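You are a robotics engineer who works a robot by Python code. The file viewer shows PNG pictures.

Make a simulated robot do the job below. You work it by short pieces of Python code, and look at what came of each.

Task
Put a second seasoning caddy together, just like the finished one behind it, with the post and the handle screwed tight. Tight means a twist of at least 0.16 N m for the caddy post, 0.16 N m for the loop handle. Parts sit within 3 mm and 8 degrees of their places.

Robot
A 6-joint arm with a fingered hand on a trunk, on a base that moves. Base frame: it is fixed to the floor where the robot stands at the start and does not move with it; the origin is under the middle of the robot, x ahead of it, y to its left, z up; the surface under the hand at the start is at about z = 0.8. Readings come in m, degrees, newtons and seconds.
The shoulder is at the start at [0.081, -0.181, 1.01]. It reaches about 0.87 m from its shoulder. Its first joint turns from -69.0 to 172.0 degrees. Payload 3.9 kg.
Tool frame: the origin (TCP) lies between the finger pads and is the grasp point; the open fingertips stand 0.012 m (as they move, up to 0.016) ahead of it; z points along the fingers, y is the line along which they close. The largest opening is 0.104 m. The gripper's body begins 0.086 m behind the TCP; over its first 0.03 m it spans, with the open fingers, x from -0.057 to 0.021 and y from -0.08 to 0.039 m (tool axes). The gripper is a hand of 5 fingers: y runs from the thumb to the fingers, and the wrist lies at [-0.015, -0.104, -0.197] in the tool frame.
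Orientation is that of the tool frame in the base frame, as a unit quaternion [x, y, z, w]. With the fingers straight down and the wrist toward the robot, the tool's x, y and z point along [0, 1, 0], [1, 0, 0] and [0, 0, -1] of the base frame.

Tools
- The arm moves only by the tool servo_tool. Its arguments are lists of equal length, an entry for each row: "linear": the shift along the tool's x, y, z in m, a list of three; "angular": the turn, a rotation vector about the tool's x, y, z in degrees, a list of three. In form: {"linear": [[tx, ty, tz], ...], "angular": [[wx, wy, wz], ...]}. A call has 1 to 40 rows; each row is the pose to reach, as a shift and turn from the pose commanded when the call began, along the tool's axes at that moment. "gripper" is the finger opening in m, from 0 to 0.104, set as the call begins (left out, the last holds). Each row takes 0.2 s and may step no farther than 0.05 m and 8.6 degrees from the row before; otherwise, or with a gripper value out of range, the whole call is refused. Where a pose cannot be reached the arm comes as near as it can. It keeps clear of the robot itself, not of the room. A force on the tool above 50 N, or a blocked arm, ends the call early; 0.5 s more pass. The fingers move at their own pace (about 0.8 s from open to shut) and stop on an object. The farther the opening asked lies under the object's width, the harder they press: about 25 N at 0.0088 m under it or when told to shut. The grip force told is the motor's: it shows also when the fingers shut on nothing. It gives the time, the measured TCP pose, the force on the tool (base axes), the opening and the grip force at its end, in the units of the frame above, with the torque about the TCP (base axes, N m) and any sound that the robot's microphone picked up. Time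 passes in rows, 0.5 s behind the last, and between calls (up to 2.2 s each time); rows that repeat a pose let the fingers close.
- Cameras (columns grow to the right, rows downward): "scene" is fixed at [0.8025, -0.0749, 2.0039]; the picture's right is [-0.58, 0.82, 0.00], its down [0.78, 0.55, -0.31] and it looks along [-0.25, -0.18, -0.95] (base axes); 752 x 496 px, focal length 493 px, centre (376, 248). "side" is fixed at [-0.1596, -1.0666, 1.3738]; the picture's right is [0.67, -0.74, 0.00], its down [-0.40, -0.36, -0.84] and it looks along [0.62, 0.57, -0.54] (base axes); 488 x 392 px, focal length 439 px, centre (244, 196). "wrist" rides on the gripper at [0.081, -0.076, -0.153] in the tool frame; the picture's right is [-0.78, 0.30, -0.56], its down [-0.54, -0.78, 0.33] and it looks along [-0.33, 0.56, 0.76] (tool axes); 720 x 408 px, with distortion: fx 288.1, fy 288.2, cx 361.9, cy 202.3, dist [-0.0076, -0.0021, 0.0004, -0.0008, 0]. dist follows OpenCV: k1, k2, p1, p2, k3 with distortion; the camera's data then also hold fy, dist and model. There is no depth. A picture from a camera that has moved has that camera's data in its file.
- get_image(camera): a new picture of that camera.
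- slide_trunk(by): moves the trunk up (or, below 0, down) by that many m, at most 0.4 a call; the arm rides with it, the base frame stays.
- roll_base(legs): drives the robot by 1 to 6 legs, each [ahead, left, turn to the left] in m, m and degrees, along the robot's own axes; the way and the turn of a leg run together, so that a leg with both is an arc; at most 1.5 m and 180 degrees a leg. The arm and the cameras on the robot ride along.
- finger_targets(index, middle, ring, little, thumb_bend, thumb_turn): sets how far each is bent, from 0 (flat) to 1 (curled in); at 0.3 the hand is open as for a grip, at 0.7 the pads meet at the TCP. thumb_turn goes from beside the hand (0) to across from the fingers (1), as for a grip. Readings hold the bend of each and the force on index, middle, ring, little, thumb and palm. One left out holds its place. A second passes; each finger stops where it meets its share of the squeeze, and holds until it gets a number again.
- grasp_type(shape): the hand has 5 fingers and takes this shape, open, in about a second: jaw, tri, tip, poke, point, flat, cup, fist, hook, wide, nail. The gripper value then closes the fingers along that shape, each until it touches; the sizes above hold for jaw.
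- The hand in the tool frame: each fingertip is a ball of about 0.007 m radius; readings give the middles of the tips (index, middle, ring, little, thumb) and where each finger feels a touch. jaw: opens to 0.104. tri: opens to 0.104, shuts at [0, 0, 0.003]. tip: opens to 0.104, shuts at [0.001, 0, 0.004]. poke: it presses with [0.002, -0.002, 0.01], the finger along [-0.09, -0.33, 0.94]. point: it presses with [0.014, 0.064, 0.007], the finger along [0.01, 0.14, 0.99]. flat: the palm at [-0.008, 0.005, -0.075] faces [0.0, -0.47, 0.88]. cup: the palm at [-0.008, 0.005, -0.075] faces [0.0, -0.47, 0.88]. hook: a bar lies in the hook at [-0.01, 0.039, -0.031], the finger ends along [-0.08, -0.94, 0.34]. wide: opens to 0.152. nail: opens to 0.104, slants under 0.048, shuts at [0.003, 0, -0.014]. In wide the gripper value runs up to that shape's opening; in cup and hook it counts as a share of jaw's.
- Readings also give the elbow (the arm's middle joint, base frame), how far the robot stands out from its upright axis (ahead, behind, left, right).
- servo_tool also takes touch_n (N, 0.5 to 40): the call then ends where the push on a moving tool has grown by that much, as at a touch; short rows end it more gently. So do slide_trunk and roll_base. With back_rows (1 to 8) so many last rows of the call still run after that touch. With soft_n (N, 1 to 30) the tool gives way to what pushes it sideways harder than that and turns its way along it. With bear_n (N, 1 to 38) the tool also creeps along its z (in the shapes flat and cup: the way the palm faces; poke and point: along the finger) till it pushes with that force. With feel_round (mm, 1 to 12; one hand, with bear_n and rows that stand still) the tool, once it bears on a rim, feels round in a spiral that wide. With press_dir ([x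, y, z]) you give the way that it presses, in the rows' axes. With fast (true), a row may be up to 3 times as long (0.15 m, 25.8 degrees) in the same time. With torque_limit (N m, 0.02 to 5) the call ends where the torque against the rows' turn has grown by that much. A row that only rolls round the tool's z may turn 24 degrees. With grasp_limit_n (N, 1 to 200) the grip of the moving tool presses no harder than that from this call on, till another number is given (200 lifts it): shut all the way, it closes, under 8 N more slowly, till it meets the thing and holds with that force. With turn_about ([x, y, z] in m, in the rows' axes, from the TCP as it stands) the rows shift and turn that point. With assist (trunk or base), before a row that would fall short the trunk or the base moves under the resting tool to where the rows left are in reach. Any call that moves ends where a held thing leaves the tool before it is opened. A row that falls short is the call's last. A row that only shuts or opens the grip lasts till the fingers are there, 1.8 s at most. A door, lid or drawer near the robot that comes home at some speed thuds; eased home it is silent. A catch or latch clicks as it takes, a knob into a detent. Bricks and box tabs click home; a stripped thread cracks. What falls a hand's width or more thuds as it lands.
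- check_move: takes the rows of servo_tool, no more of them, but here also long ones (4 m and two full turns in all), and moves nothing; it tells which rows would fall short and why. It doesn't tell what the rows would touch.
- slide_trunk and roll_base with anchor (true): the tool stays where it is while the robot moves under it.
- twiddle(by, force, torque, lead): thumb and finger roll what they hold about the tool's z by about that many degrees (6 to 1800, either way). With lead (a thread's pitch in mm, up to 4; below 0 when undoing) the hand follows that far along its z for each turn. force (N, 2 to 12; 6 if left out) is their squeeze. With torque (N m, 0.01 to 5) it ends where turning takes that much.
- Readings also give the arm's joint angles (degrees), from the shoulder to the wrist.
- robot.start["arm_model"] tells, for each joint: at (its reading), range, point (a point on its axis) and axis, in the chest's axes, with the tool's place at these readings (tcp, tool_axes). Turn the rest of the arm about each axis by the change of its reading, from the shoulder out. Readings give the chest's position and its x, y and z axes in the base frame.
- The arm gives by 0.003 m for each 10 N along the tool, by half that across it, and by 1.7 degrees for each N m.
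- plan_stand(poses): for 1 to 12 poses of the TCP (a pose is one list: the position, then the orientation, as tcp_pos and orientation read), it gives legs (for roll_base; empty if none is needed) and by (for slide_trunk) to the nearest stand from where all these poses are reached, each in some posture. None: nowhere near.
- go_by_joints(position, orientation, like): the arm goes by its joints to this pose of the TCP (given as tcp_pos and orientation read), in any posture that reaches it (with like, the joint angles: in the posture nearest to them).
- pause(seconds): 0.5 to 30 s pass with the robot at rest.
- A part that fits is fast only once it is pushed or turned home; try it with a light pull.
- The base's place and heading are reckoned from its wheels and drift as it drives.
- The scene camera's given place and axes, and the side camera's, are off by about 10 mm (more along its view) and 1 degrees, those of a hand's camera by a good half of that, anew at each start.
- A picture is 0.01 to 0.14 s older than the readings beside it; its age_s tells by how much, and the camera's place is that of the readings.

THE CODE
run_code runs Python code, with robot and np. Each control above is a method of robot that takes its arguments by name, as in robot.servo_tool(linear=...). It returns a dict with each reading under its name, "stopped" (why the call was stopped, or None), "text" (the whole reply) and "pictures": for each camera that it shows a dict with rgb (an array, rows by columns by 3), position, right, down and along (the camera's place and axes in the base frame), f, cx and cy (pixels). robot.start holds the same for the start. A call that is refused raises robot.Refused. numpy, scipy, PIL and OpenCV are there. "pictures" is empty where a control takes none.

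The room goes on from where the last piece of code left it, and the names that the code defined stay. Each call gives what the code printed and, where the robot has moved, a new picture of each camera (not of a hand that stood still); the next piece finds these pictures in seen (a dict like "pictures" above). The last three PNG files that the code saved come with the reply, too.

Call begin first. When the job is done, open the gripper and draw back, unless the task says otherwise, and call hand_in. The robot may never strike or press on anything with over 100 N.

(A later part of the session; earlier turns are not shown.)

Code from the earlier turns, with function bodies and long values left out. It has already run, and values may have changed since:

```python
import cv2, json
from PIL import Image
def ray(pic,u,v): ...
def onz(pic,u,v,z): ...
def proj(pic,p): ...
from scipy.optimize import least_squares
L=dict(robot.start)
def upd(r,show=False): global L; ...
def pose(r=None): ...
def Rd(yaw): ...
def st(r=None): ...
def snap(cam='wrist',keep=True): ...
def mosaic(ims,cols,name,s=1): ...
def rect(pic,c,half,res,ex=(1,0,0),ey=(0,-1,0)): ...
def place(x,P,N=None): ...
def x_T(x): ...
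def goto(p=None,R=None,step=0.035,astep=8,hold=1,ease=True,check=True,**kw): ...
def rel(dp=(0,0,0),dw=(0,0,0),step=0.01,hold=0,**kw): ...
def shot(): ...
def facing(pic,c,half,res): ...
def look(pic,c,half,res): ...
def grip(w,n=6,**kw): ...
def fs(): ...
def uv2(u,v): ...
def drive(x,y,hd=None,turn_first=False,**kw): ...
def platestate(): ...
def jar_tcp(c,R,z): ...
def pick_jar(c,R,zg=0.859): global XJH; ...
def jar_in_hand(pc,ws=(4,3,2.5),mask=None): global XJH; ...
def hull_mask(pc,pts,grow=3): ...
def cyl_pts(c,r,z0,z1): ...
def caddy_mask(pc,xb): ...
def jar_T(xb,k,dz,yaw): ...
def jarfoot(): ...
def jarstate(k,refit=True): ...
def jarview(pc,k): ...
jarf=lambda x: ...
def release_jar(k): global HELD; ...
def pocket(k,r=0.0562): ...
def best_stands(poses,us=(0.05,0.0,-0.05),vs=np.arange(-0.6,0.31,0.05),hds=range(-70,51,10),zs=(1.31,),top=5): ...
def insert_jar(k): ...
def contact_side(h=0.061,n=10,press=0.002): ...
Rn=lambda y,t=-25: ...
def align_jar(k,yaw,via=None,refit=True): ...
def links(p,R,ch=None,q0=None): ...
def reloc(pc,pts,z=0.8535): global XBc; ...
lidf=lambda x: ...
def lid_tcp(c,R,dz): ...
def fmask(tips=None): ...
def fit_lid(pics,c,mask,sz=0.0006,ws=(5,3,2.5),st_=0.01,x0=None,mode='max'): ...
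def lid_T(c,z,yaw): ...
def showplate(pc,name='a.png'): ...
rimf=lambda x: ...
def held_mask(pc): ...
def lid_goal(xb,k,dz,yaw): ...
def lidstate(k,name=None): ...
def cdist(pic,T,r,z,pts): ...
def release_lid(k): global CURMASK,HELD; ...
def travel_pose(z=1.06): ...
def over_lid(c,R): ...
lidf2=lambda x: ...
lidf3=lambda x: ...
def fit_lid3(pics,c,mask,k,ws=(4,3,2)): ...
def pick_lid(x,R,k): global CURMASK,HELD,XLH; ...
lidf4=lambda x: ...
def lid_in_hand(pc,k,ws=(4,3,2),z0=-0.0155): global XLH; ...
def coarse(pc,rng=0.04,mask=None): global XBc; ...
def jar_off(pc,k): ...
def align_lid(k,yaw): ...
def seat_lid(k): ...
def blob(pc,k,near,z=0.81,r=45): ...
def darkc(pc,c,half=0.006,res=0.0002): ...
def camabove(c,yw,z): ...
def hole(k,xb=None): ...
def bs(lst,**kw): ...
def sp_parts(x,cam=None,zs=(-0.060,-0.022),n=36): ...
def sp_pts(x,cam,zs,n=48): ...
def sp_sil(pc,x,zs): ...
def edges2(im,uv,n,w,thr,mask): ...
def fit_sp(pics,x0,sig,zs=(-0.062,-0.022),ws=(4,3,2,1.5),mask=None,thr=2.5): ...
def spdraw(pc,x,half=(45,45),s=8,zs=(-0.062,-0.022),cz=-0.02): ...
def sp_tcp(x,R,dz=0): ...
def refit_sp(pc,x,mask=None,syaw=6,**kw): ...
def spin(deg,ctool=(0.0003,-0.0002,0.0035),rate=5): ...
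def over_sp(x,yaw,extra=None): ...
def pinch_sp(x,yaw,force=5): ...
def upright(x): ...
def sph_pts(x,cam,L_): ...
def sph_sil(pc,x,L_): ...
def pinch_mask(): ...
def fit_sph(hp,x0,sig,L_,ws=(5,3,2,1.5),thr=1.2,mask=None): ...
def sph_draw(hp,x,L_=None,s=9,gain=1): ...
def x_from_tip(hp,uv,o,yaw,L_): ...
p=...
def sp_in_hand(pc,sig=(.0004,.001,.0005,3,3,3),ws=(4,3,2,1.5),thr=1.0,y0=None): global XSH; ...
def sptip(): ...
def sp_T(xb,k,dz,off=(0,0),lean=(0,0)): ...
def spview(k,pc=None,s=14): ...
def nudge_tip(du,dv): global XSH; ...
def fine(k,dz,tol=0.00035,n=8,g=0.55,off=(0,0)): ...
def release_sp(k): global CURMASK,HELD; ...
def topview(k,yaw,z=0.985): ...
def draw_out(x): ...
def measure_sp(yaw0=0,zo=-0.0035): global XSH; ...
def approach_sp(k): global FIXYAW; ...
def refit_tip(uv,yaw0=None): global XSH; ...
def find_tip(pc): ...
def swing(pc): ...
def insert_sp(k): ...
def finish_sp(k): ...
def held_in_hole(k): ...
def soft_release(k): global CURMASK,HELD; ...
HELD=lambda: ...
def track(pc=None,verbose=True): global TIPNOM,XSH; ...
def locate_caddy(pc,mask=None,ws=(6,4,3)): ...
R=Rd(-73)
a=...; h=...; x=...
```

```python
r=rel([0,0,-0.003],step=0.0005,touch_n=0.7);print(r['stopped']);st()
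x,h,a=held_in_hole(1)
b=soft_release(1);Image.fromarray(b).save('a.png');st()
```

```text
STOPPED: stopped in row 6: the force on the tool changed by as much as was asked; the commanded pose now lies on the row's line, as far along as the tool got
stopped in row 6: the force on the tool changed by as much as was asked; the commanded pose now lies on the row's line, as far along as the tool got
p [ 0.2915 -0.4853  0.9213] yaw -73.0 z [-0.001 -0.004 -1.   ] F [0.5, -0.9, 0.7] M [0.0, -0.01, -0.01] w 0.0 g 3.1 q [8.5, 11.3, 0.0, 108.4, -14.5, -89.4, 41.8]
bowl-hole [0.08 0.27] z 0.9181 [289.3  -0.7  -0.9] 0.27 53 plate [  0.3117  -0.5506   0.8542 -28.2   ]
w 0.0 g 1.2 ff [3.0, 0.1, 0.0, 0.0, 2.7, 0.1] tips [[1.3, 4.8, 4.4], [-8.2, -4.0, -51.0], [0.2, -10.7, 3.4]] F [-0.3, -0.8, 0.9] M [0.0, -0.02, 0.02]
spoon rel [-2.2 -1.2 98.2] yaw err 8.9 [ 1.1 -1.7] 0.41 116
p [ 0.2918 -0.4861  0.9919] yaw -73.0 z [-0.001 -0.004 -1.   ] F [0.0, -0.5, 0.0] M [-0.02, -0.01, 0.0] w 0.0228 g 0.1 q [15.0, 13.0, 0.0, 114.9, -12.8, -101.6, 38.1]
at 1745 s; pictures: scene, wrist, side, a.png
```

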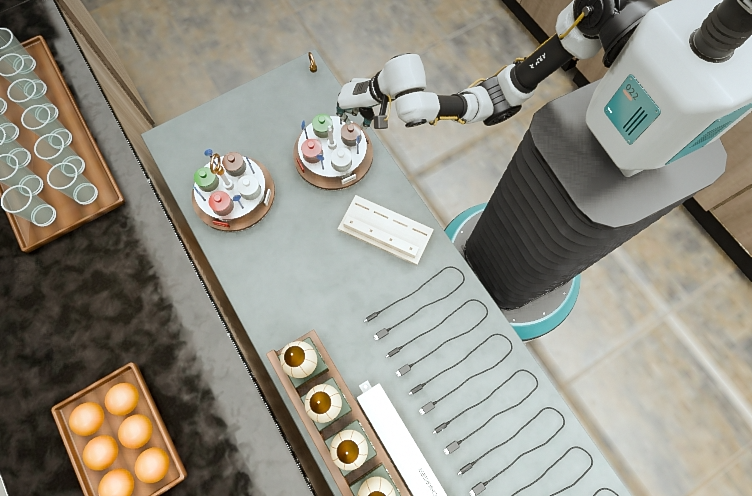

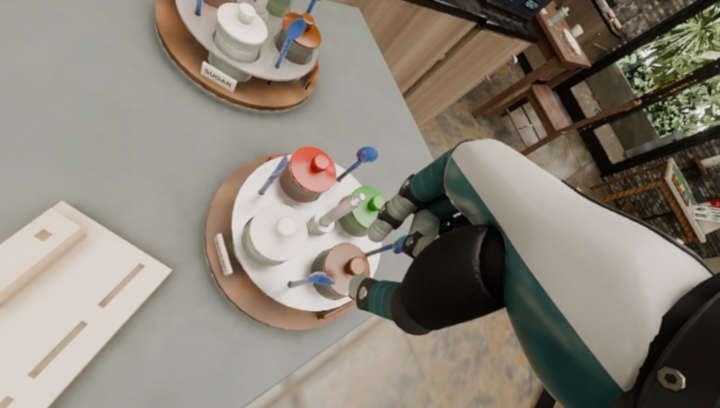

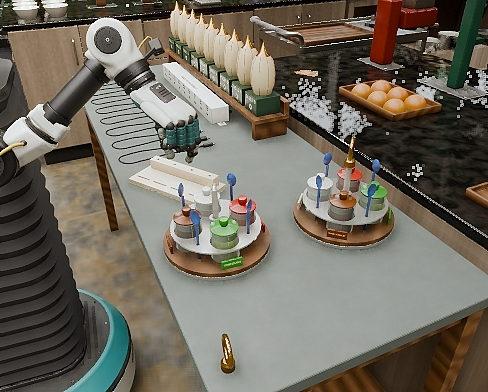

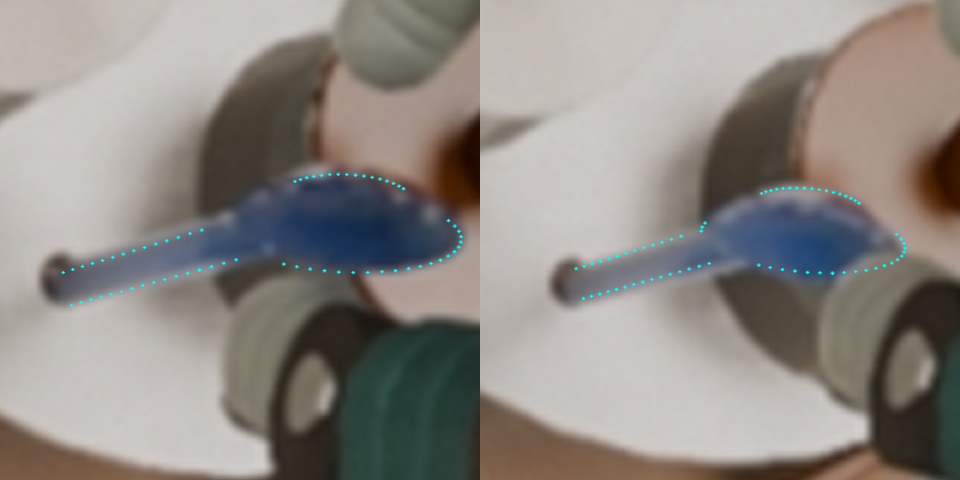

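```python
im=topview(1,-60,1.0);Image.fromarray(im).save('a.png');st()
```

```text
[  0.3103  -0.5511   0.8197 -28.15  ] 0.07621790144694261 50
p [ 0.2565 -0.5902  0.9992] yaw -60.1 z [ 0.004  0.001 -1.   ] F [-0.5, -0.4, -0.2] M [-0.03, 0.01, 0.04] w 0.0228 g 0.0 q [11.7, 42.2, 0.0, 108.1, 21.3, -86.2, 39.8]
at 1747 s; pictures: scene, wrist, side, a.png
```

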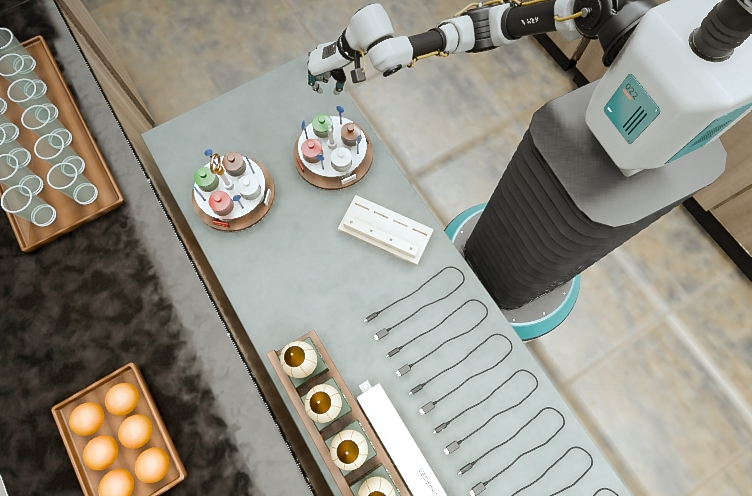

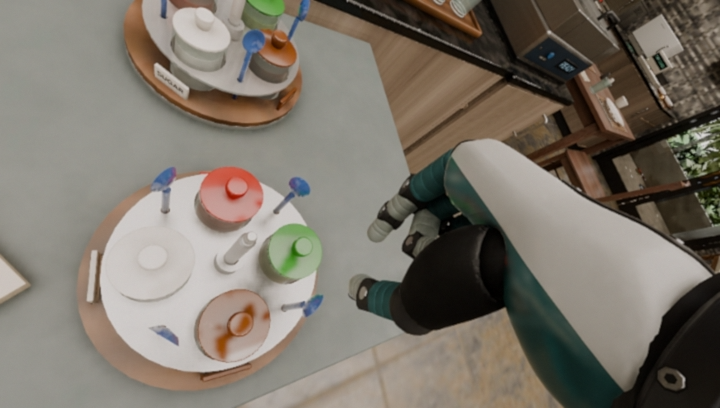

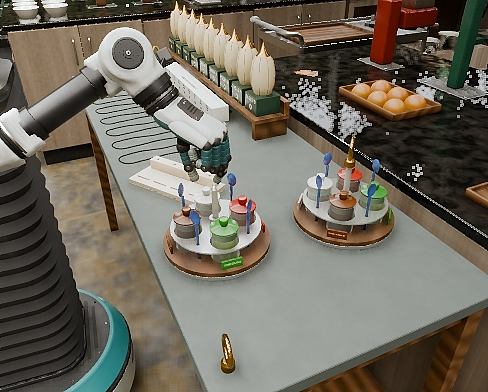

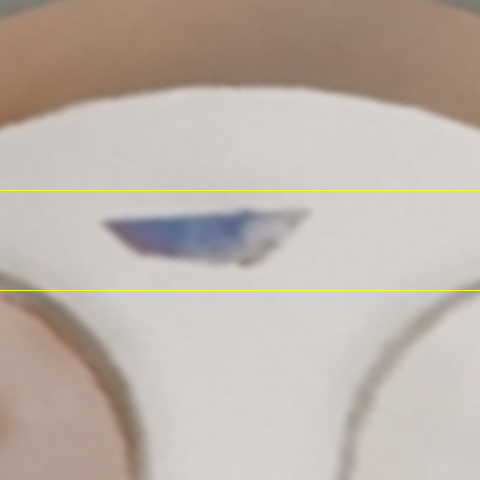

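```python
goto([0.2565,-0.59,1.03],Rd(-60))
H0=np.array([0.137,-0.766,0.84])
def vpose(H,yaw,tx,ty,z):
    R=Rd(yaw);p=H-R@[tx,ty,0];return np.r_[p[:2],z],R
HP=[]
p,R=vpose(H0,-60,0.05,0.04,1.03);print(links(p,R)[0]);goto(p,R)
p,R=vpose(H0,-60,0.05,0.04,0.93);goto(p,R,touch_n=3,step=0.02);st()
HP.append(shot())
Image.fromarray(look(HP[0],H0,0.05,0.0002)).save('a.png')
```

```text
[  9.  70.   0.  83.  58. -63.  23.]
Traceback (most recent call last):
  File "code227", line 6, in <module>
    p,R=vpose(H0,-60,0.05,0.04,1.03);print(links(p,R)[0]);goto(p,R)
                                                          ~~~~^^^^^
  File "code18", line 9, in goto
    if 'would fall short' in t:raise Bad(t.split('\n')[0])
                               ^^^^^^^^^^^^^^^^^^^^^^^^^^^
Bad: would fall short: row 5, 6, 7, 8, 9, 10, 11 (row 5: the arm can't take that pose from this posture; short by 0.031 m and 0.0 degrees; the last pose is in reach with the trunk moved by 0.05 m; with assist the robot looks for a place from which the rows are in reach)
at 1748 s; pictures: scene, wrist, side
```

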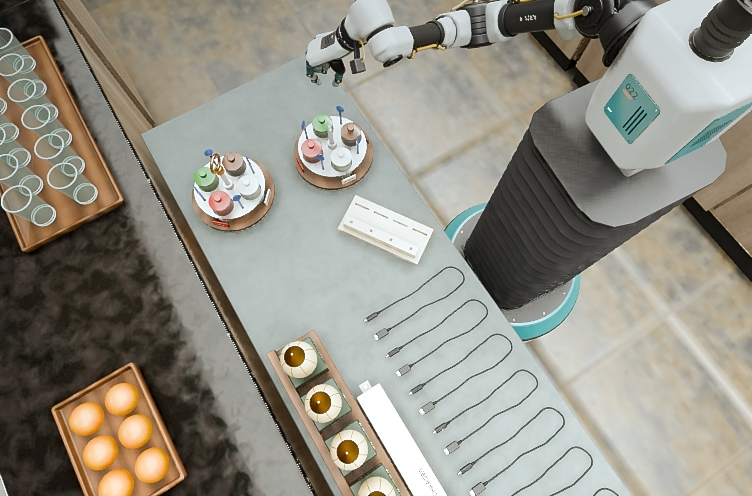

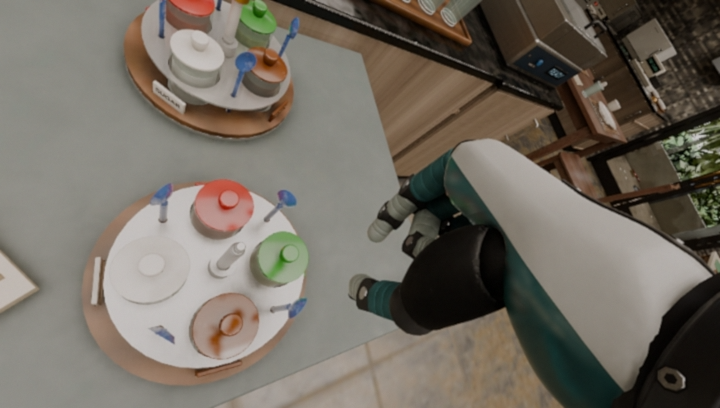

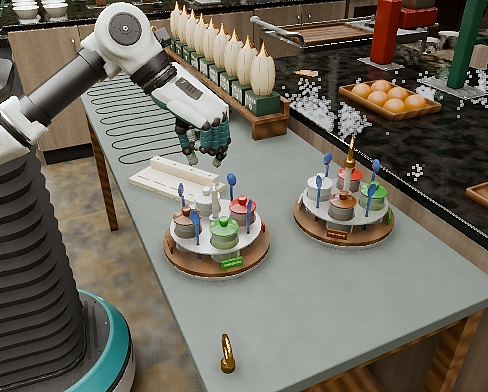

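```python
travel_pose(1.06);st()
sx,sy=uv2(0.0,-0.25);print(sx,sy)
drive(sx,sy,-35);st();print(L['text'][-900:])
```

```text
p [ 0.3639 -0.459   1.0595] yaw -28.6 z [-0.007  0.003 -1.   ] F [1.4, -0.4, -0.5] M [-0.02, -0.03, -0.02] w 0.0228 g 0.2 q [27.2, 17.3, 0.0, 116.1, 17.8, -104.9, 7.4]
-0.09607383066495094 -0.23080255427824523
odo [-0.0939, -0.225, -35.3] uv [-0.0002 -0.2438]
p [ 0.1459 -0.7547  1.0602] yaw -35.0 z [-0.003  0.005 -1.   ] F [-0.2, 0.0, -0.5] M [0.03, 0.04, -0.02] w 0.0228 g 0.1 q [27.2, 17.2, 0.0, 116.1, 17.7, -104.9, 7.4]
clock: 1753.8
tcp_pos: [0.1459, -0.7547, 1.0602]
orientation: [0.887, 0.462, 0.0, -0.003]
contact_force: [-0.2, 0.0, -0.5]
moment: [0.03, 0.04, -0.02]
gripper_width: 0.0228
grip_force: 0.1
shape: tip
bend: [0.6, 0.93, 0.95, 0.96, 0.62, 1.0]
finger forces: [0.1, 0.0, 0.0, 0.0, 0.1, 0.1]
fingertips: [[0.0, 0.019, 0.0036], [-0.0081, -0.0041, -0.0475], [-0.025, -0.0075, -0.0554], [-0.0373, -0.0081, -0.0618], [0.0004, -0.0196, 0.0028]]
joint angles: [27.2, 17.2, 0.0, 116.1, 17.7, -104.9, 7.4]
elbow: [-0.1087, -0.5533, 1.0342]
trunk travel left (down, up): [-0.407, 0.05]
robot x, y, heading: [-0.0939, -0.225, -35.3]
stands out: [0.547, 0.32, 0.289, 0.358]
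chest position: [-0.1173, -0.2113, 1.3028]
chest axes: [[0.8163, -0.5776, -0.009], [0.5776, 0.8163, 0.0023], [0.006, -0.007, 1.0]]
at 1754 s; pictures: scene, wrist, side
```

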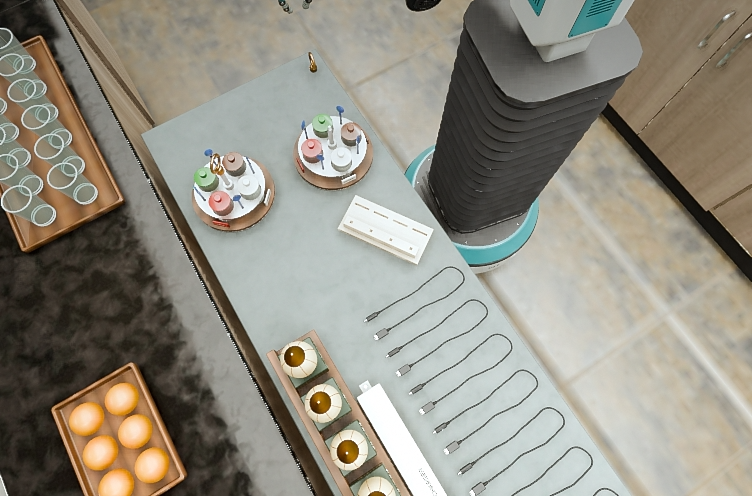

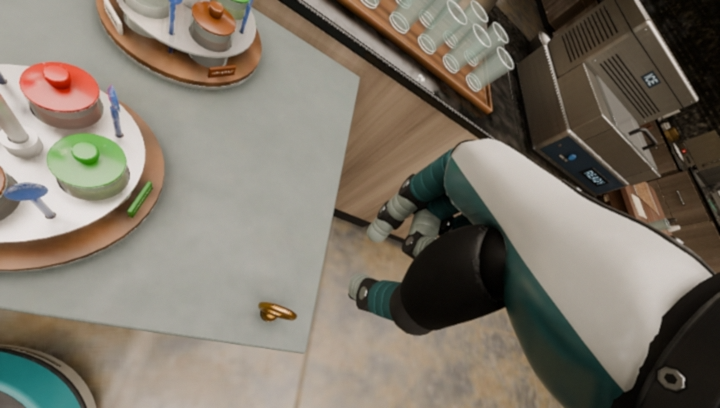

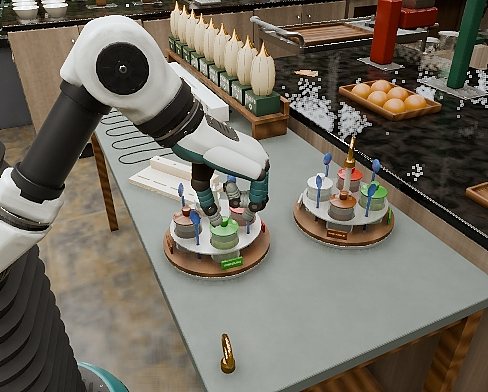

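```python
pc=shot();H0=onz(pc,275,312,0.83);print(H0)
HP=[]
for yw,tx,ty,z in[(-35,0.06,0.03,0.93),(-35,0.06,0.03,0.875),(10,0.055,0.04,0.875),(-80,0.06,0.03,0.875)]:
    p,R=vpose(H0,yw,tx,ty,z);print(p,links(p,R)[0])
```

```text
[ 0.1178 -0.7616  0.83  ]
[ 0.0588 -0.7935  0.93  ] [  1.  38.   0. 112.  32. -72.  14.]
[ 0.0588 -0.7935  0.875 ] [  0.  32.   0. 105.  28. -66.   9.]
[ 0.0879 -0.8227  0.875 ] [ 20.  35.   0.  82.  62. -78. -50.]
[ 0.0535 -0.7424  0.875 ] [  1.   8.   0. 108. -18. -83.  45.]
at 1754 s; pictures: none, as the robot has not moved
```

```python
p,R=vpose(H0,-35,0.06,0.03,1.03);goto(p,R)
for yw,tx,ty,z in[(-35,0.06,0.03,0.93),(-35,0.06,0.03,0.875),(10,0.055,0.04,0.875),(-35,0.06,0.03,0.875),(-80,0.06,0.03,0.875)]:
    p,R=vpose(H0,yw,tx,ty,z);r=goto(p,R,step=0.02,touch_n=3,hold=2)
    if r['stopped']:break
    HP.append(shot())
st()
mosaic([facing(p,H0+[0,0,0.005],0.045,0.0002) for p in HP],3,'a.png')
```

```text
p [ 0.0518 -0.7443  0.8769] yaw -80.0 z [ 0.004  0.004 -1.   ] F [-0.2, 0.4, 0.3] M [0.0, -0.01, -0.01] w 0.0228 g 0.1 q [0.9, 8.6, 0.0, 108.9, -17.4, -83.0, 44.8]
at 1771 s; pictures: scene, wrist, side, a.png
```

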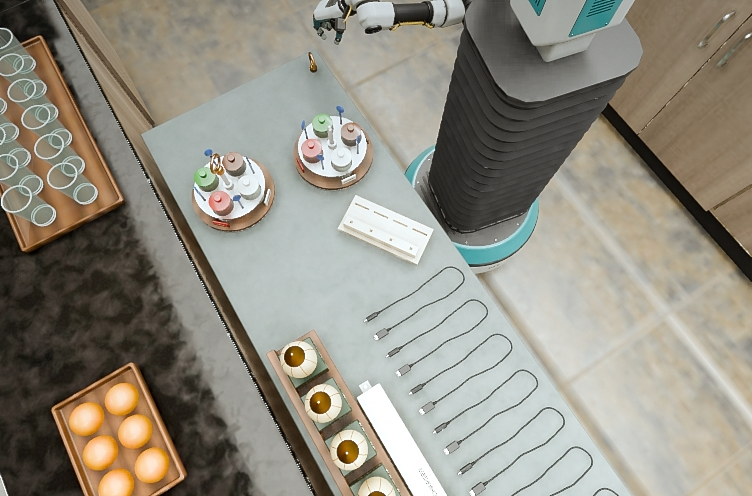

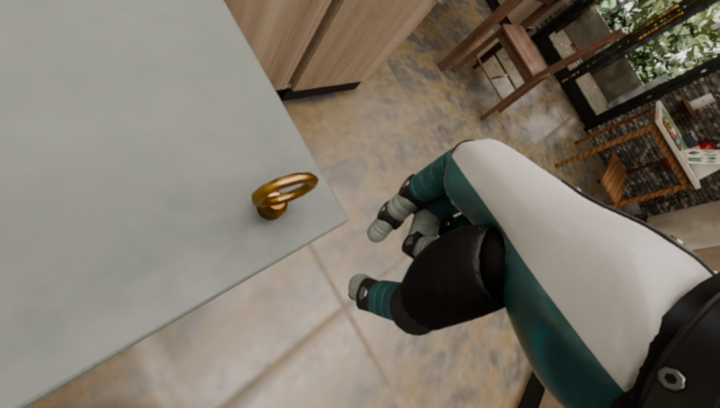

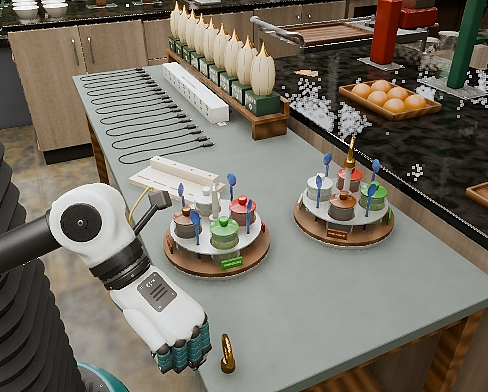

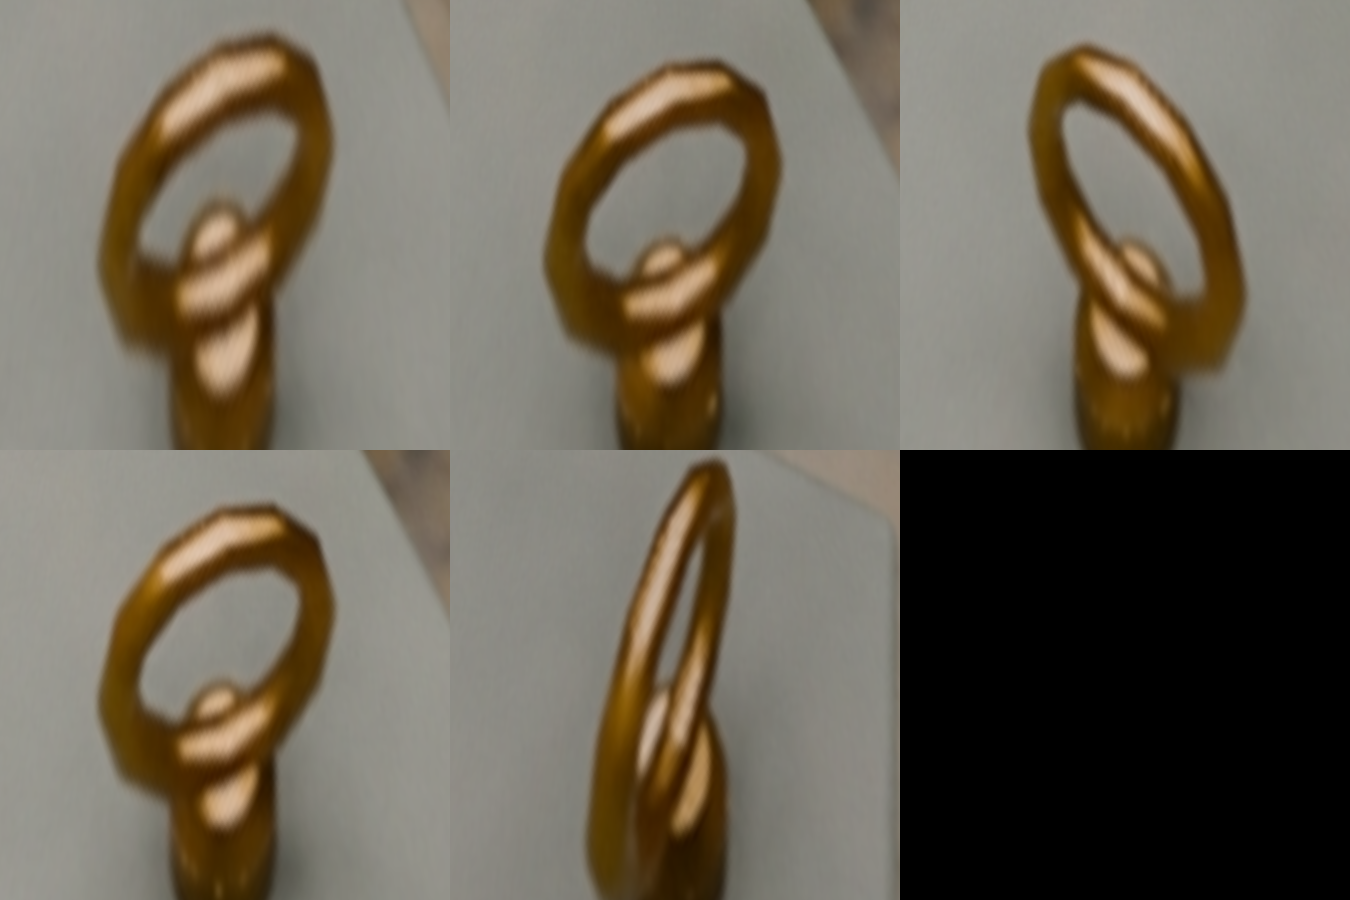

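```python
def ray_seg(o,D,a,b):
    # distance between rays (o,D[n]) and segment a-b
    u=b-a;w=a-o
    up=u[None]-D*(D@u)[:,None];wp=w[None]-D*(D@w)[:,None]
    t=np.clip(-np.sum(up*wp,1)/(np.sum(up*up,1)+1e-12),0,1)
    return np.linalg.norm(wp+t[:,None]*up,axis=1)
def ray_cyl(o,D,r,z0,z1):
    # signed distance rays to upright cylinder at origin (local frame)
    t0=((z0+z1)/2-o[2])/D[:,2] 
    tc=-(D@(o-[0,0,(z0+z1)/2]));best=None
    ts=tc[:,None]+np.linspace(-0.02,0.02,81)[None]
    P_=o+ts[...,None]*D[:,None,:];dr=np.hypot(P_[...,0],P_[...,1])-r;dz=np.abs(P_[...,2]-(z0+z1)/2)-(z1-z0)/2
    d=np.hypot(np.maximum(dr,0),np.maximum(dz,0))+np.minimum(np.maximum(dr,dz),0)
    return d.min(1)
def ring_pts(g,n=12,ph=0):
    a=np.radians(np.arange(n+1)*360/n+ph);return np.c_[g[0]*np.sin(a),0*a,g[2]-g[0]*np.cos(a)]
def hdist(pc,D,x,g,n=12,ph=0):
    T=x_T(x);o=T[:3,:3].T@(pc['position']-T[:3,3]);Dl=D@T[:3,:3];P_=ring_pts(g,n,ph)
    d=np.min([ray_seg(o,Dl,P_[i],P_[i+1]) for i in range(n)],0)-g[1]
    return np.minimum(d,ray_cyl(o,Dl,g[3],0,g[4]))
def rays(pc,uv):return np.array([ray(pc,u,v)[1] for u,v in uv])
def brass_edges(pc,c,half=70,mask=None,s=4,lev=0.3):
    u0=proj(pc,c)[0].astype(int);x0,y0=max(0,u0[0]-half),max(0,u0[1]-half)
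    im=pc['rgb'][y0:u0[1]+half,x0:u0[0]+half].astype(np.float32);im=cv2.resize(im,None,fx=s,fy=s,interpolation=cv2.INTER_CUBIC)
    f=(im[...,0]-im[...,2])/(im[...,0]+15)
    m=(f>lev).astype(np.uint8);cs,_=cv2.findContours(m,cv2.RETR_LIST,cv2.CHAIN_APPROX_NONE)
    uv=np.vstack([k[::6,0] for k in cs if len(k)>60]);uv=(uv+0.5)/s-0.5+[x0,y0]
    if mask is not None:uv=uv[~mask[uv[:,1].astype(int),uv[:,0].astype(int)]]
    return uv
def hmask_draw(pc,x,g,c=None,half=0.045,res=0.0002,n=12,ph=0):
    c=place(x,np.array([[0,0,0.034]]))[0] if c is None else c
    im=look(pc,c,half,res).copy();d=c-pc['position'];d/=np.linalg.norm(d);ex=np.cross(d,[0,0,1]);ex/=np.linalg.norm(ex);ey=np.cross(d,ex)
    gx=np.arange(-half,half,res*3);X,Y=np.meshgrid(gx,gx);D=c+X.reshape(-1,1)*ex+Y.reshape(-1,1)*ey-pc['position'];D/=np.linalg.norm(D,axis=1,keepdims=True)
    f=hdist(pc,D,x,g,n,ph).reshape(X.shape).astype(np.float32);mx,my=np.meshgrid(np.arange(im.shape[1])/3,np.arange(im.shape[0])/3);f=cv2.remap(f,mx.astype(np.float32),my.astype(np.float32),cv2.INTER_LINEAR,borderMode=cv2.BORDER_REPLICATE)
    cs,_=cv2.findContours((f<0).astype(np.uint8),cv2.RETR_LIST,cv2.CHAIN_APPROX_NONE)
    for k in cs:
        for p in k[::5,0]:cv2.circle(im,tuple(int(a) for a in p),1,(0,255,255),-1)
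    return im
E=[brass_edges(p,H0,55) for p in HP];DD=[rays(p,e) for p,e in zip(HP,E)]
best=None
for ph in(0,15):
  for yw0 in(-70,-55,-85):
    def f(y):return np.concatenate([hdist(p,D,np.r_[y[:2],0.7997,y[2]],y[3:],12,ph) for p,D in zip(HP,DD)])*1000
    s=least_squares(f,np.r_[H0[:2],yw0,0.023,0.004,0.041,0.01,0.016],loss='cauchy',f_scale=0.6,x_scale=[1e-3,1e-3,1,1e-3,1e-3,1e-3,1e-3,1e-3])
    print(ph,s.cost,s.x.round(4))
    if best is None or s.cost<best[0]:best=(s.cost,s.x,ph)
y=best[1];XH=np.r_[y[:2],0.7997,y[2]];GH=y[3:];PH=best[2]
mosaic([hmask_draw(p,XH,GH,ph=PH) for p in HP],3,'a.png')
```

```text
0 175.50604523742612 [   0.1188   -0.7618 -123.1556    0.021     0.0035    0.0396    0.0103    0.0143]
0 175.8428956615903 [   0.1189   -0.7618 -123.1586    0.021     0.0035    0.0395    0.0104    0.0139]
0 175.49504717398685 [   0.1188   -0.7618 -123.1542    0.021     0.0035    0.0396    0.0103    0.0145]
15 184.21952347831308 [   0.1188   -0.7618 -123.2112    0.021     0.0034    0.0397    0.0103    0.0146]
15 357.92013262489894 [   0.1194   -0.7622 -108.7622    0.0212    0.0021    0.0443    0.0107    0.0125]
15 316.34418540279677 [   0.1193   -0.7621 -117.0325    0.0263    0.0018    0.0368    0.0105    0.0135]
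at 1771 s; pictures: a.png
```

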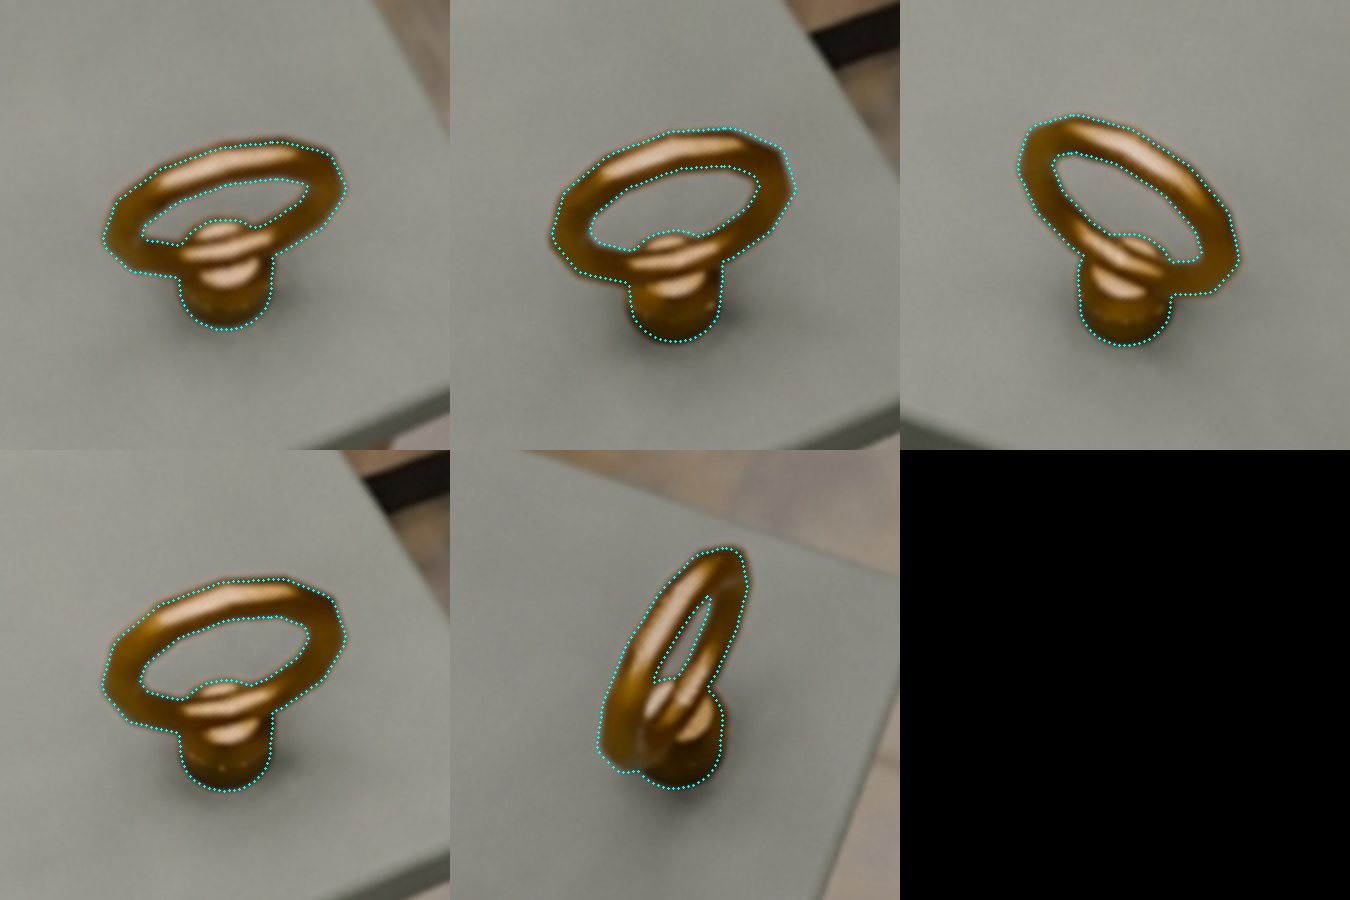

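```python
rel([0,0,0.08],step=0.02);goto([0.05,-0.80,1.08],Rd(-38))
ims=[]
def handside():
    sd=snap('side');p,R=pose();T=np.eye(4);T[:3,:3]=R;T[:3,3]=p
    im=rect(sd,p+R@[0,0,-0.04],0.075,0.0003,R[:,1],R[:,2]).copy()
    cv2.circle(im,(250,int(250+(0.04-0.028)/0.0003)),int(0.0245/0.0003),(255,255,0),1);cv2.circle(im,(250,int(250+0.04/0.0003)),3,(255,0,0),1)
    return im
for sh in('tri','jaw'):
    upd(robot.grasp_type(shape=sh))
    for w in(0.05,0.018):
        grip(w,n=5,grasp_limit_n=8);print(sh,w,np.round(np.array(L['fingertips'])*1000,1).tolist(),L['bend']);ims.append(handside())
mosaic(ims,2,'a.png')
```

```text
tri 0.05 [[9.1, 31.4, 4.0], [-9.5, 31.2, 5.5], [-25.0, -7.5, -55.4], [-35.6, -7.7, -61.5], [0.1, -33.6, 2.9]] [0.51, 0.51, 0.95, 0.96, 0.51, 1.0]
tri 0.018 [[8.8, 15.1, 3.8], [-8.3, 16.4, 4.1], [-25.0, -7.5, -55.4], [-35.6, -7.7, -61.5], [0.3, -18.1, 3.3]] [0.64, 0.63, 0.95, 0.96, 0.63, 1.0]
jaw 0.05 [[5.8, 32.6, 3.9], [-11.4, 32.2, 4.6], [-27.2, 32.1, 1.0], [-41.5, 34.1, -12.1], [0.0, -33.1, 2.6]] [0.51, 0.51, 0.51, 0.51, 0.5, 1.0]
jaw 0.018 [[6.0, 16.8, 3.9], [-10.6, 16.3, 4.2], [-27.5, 17.9, 0.5], [-43.0, 18.4, -11.7], [0.1, -17.2, 2.5]] [0.63, 0.63, 0.63, 0.63, 0.63, 1.0]
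at 1785 s; pictures: scene, wrist, side, a.png
```

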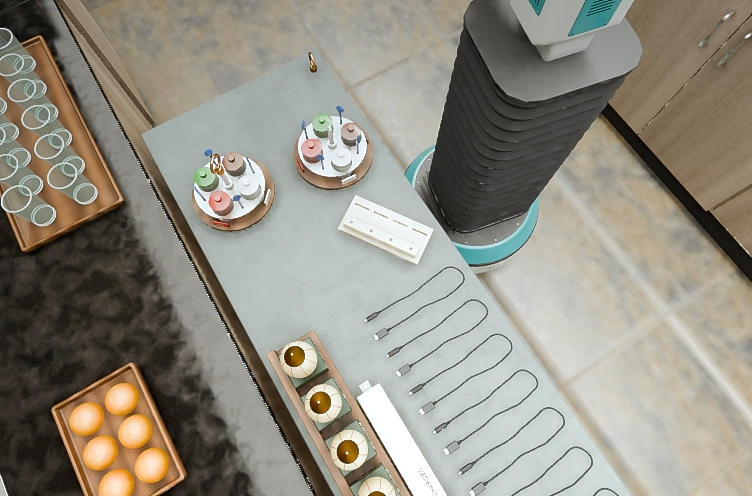

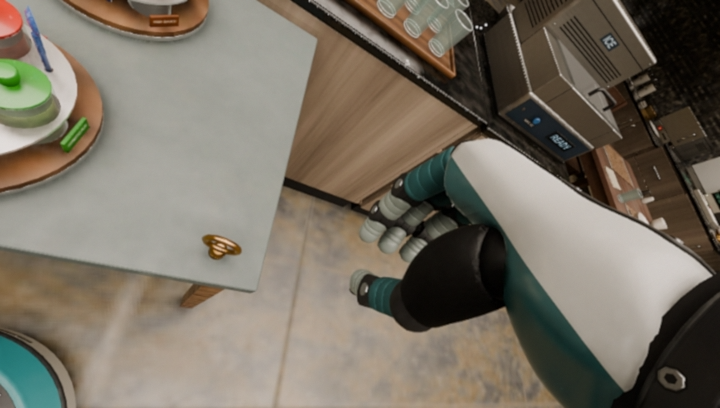

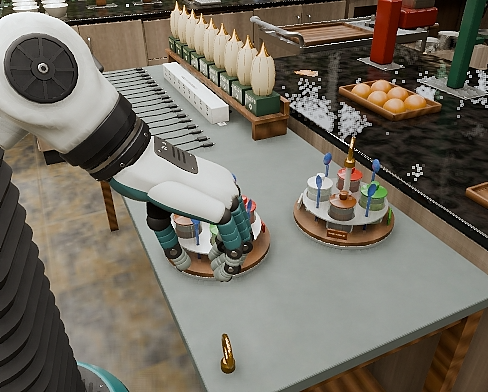

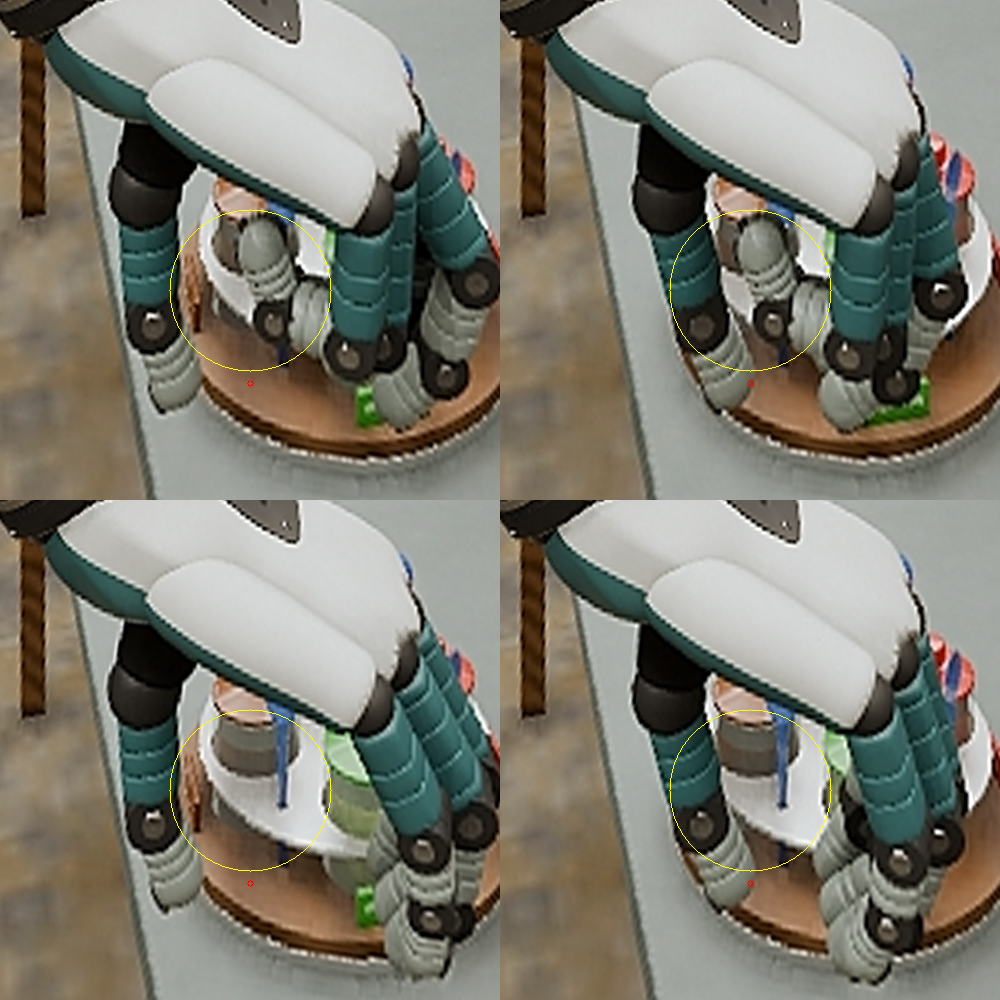

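```python
grip(0.05,n=4);CURMASK=fmask()
CT=np.array([-0.0023,0.0006,0])
def hgrasp(x,z):
    R=Rd(x[3]+90);return np.r_[(x[:3]-R@CT)[:2],z],R
p,R=hgrasp(XH,0.95);goto(p,R)
p,R=hgrasp(XH,0.89);goto(p,R,touch_n=2,hold=2);st()
def fit_h(pics,x,sig,mask=None,half=60,g=None,fs_=0.5):
    g=GH if g is None else g;x0=np.array(x,float);x=x0.copy();sig=np.array(sig,float);Ds=[]
    for p in pics:Ds.append(rays(p,brass_edges(p,place(x,np.array([[0,0,0.03]]))[0],half,mask)))
    for gate in(0.006,0.002,0.0012):
        Dk=[D[np.abs(hdist(p,D,x,g))<gate] for p,D in zip(pics,Ds)]
        def f(y):
            r=np.concatenate([hdist(p,D,y,g) for p,D in zip(pics,Dk)])*1000
            return np.r_[np.sign(r)*fs_*np.sqrt(np.log1p((r/fs_)**2))/0.4,(y-x0)/sig]
        s=least_squares(f,x,x_scale=sig);x=s.x
    r=np.concatenate([hdist(p,D,x,g) for p,D in zip(pics,Dk)])*1000
    return x,round(float(np.median(np.abs(r))),2),len(r)
pc=shot();x,m,n=fit_h([pc],XH,[.005,.005,1e-5,5],CURMASK);print(x,m,n,x-XH)
Image.fromarray(hmask_draw(pc,x,GH,res=0.00015)).save('a.png')
```

```text
p [ 0.1204 -0.759   0.8897] yaw -33.1 z [ 0.002  0.001 -1.   ] F [-0.3, 0.0, 1.4] M [-0.02, -0.03, 0.02] w 0.0481 g 0.0 q [8.1, 18.4, 0.0, 105.4, 17.7, -75.2, 2.9]
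[   0.1189   -0.7614    0.7997 -123.293 ] 0.13 143 [ 0.0001  0.0004 -0.     -0.1388]
at 1792 s; pictures: scene, wrist, side, a.png
```

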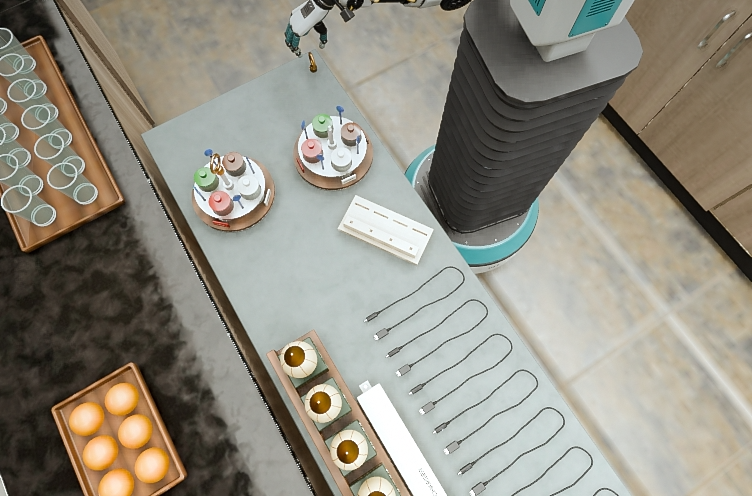

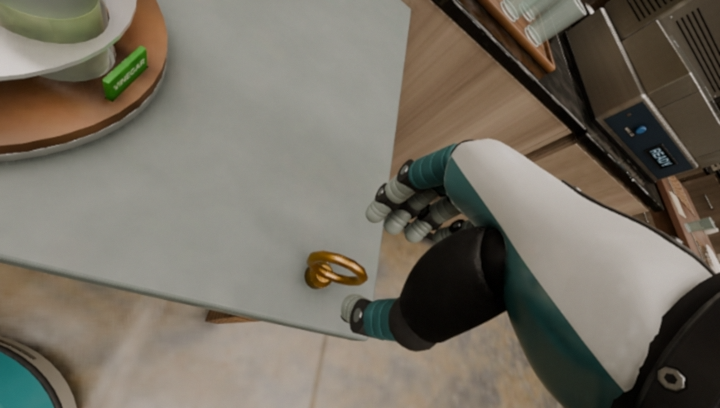

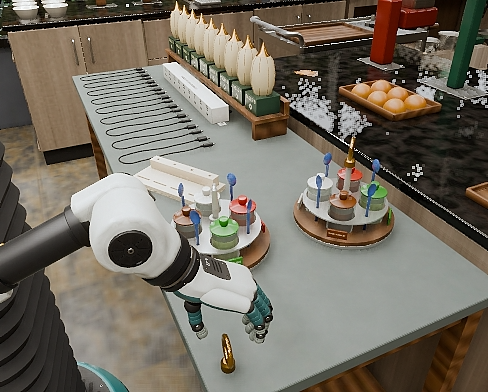

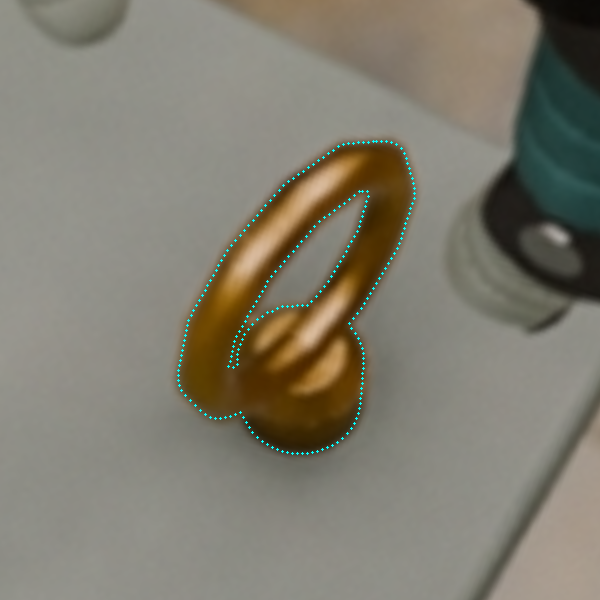

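```python
XH=x
c=XH[:3]+[0,0,0.012];ims=[]
for p_ in (HP[1],HP[2],HP[4]):
    im=look(p_,c,0.02,0.0001);ims.append((255*(im/255.)**0.7).astype(np.uint8))
a=np.linspace(0,2*np.pi,40)
for p_ in (HP[1],HP[2],HP[4]):
    im=look(p_,c,0.02,0.0001);im=(255*(im/255.)**0.7).astype(np.uint8);d=c-p_['position'];D0=np.linalg.norm(d);d/=D0;ex=np.cross(d,[0,0,1]);ex/=np.linalg.norm(ex);ey=np.cross(d,ex)
    for r_,z_,col in((0.01,0,(0,255,255)),(0.01,0.012,(255,255,0)),(0.008,0.018,(255,0,255))):
        P_=XH[:3]+np.c_[r_*np.cos(a),r_*np.sin(a),z_+0*a]-p_['position'];P_=P_*(D0/(P_@d))[:,None]
        for u,v in zip(P_@ex/0.0001+200,P_@ey/0.0001+200):cv2.circle(im,(int(u),int(v)),1,col,-1)
    ims.append(im)
mosaic(ims,3,'a.png')
```

```text
at 1792 s; pictures: a.png
```

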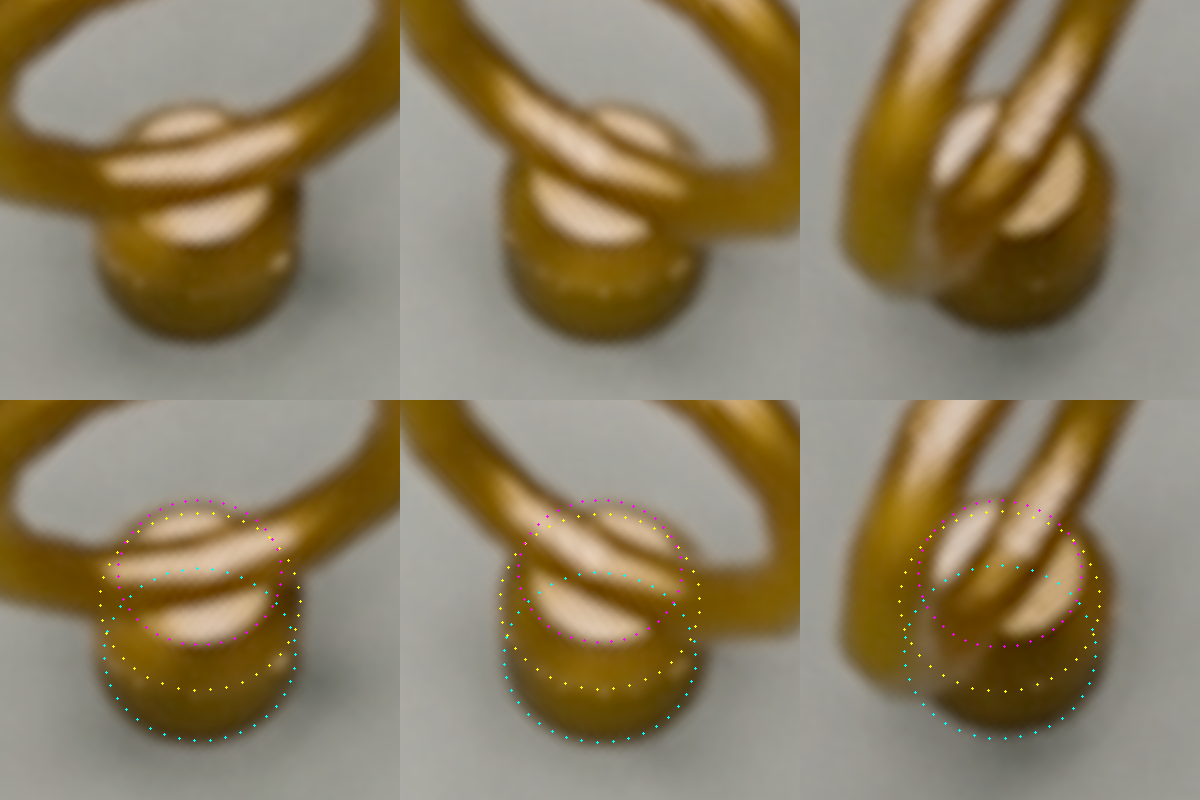

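```python
p,R=hgrasp(XH,0.85);r=goto(p,R,step=0.01,touch_n=2,hold=2);st();fs()
pc=shot();x,m,n=fit_h([pc],XH,[.005,.005,1e-5,5],CURMASK);print(x,m,n,x-XH);a=hmask_draw(pc,x,GH)
p,R=hgrasp(XH,0.82);r=goto(p,R,step=0.005,touch_n=2,hold=2);st();fs()
pc=shot();x,m,n=fit_h([pc],XH,[.005,.005,1e-5,5],CURMASK);print(x,m,n,x-XH);b=hmask_draw(pc,x,GH)
print('boss in tool',(np.linalg.inv(pc['T'])@np.r_[x[:3],1]).round(4))
mosaic([a,b],2,'a.png')
```

```text
p [ 0.1201 -0.7608  0.8484] yaw -33.7 z [ 0.003 -0.001 -1.   ] F [-0.1, -0.4, 0.4] M [0.0, -0.04, 0.0] w 0.0481 g 0.1 q [6.8, 16.5, 0.0, 99.8, 16.2, -68.6, 1.3]
w 0.0481 g 0.1 ff [0.0, 0.1, 0.0, 0.1, 0.0, 0.0] tips [[5.9, 32.1, 4.4], [-10.3, 32.0, 4.1], [0.1, -33.0, 2.3]] F [-0.1, -0.4, 0.4] M [0.0, -0.04, 0.0]
[   0.1185   -0.7619    0.7997 -123.1087] 0.16 186 [-0.0004 -0.0005  0.      0.1843]
p [ 0.1187 -0.7599  0.8209] yaw -33.2 z [-0.004 -0.002 -1.   ] F [-0.5, -0.7, -0.7] M [0.02, 0.03, 0.0] w 0.0481 g 0.2 q [6.4, 15.2, 0.0, 95.4, 15.4, -64.3, -0.8]
w 0.0481 g 0.2 ff [0.1, 0.0, 0.1, 0.0, 0.0, 0.0] tips [[5.9, 32.1, 4.4], [-10.3, 32.0, 4.1], [0.1, -33.0, 2.3]] F [-0.5, -0.7, -0.7] M [0.02, 0.03, 0.0]
[   0.1176   -0.7625    0.7997 -122.4956] 0.17 147 [-0.0012 -0.001   0.      0.7975]
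boss in tool [-0.0025  0.0007  0.0216  1.    ]
at 1797 s; pictures: scene, wrist, side, a.png
```

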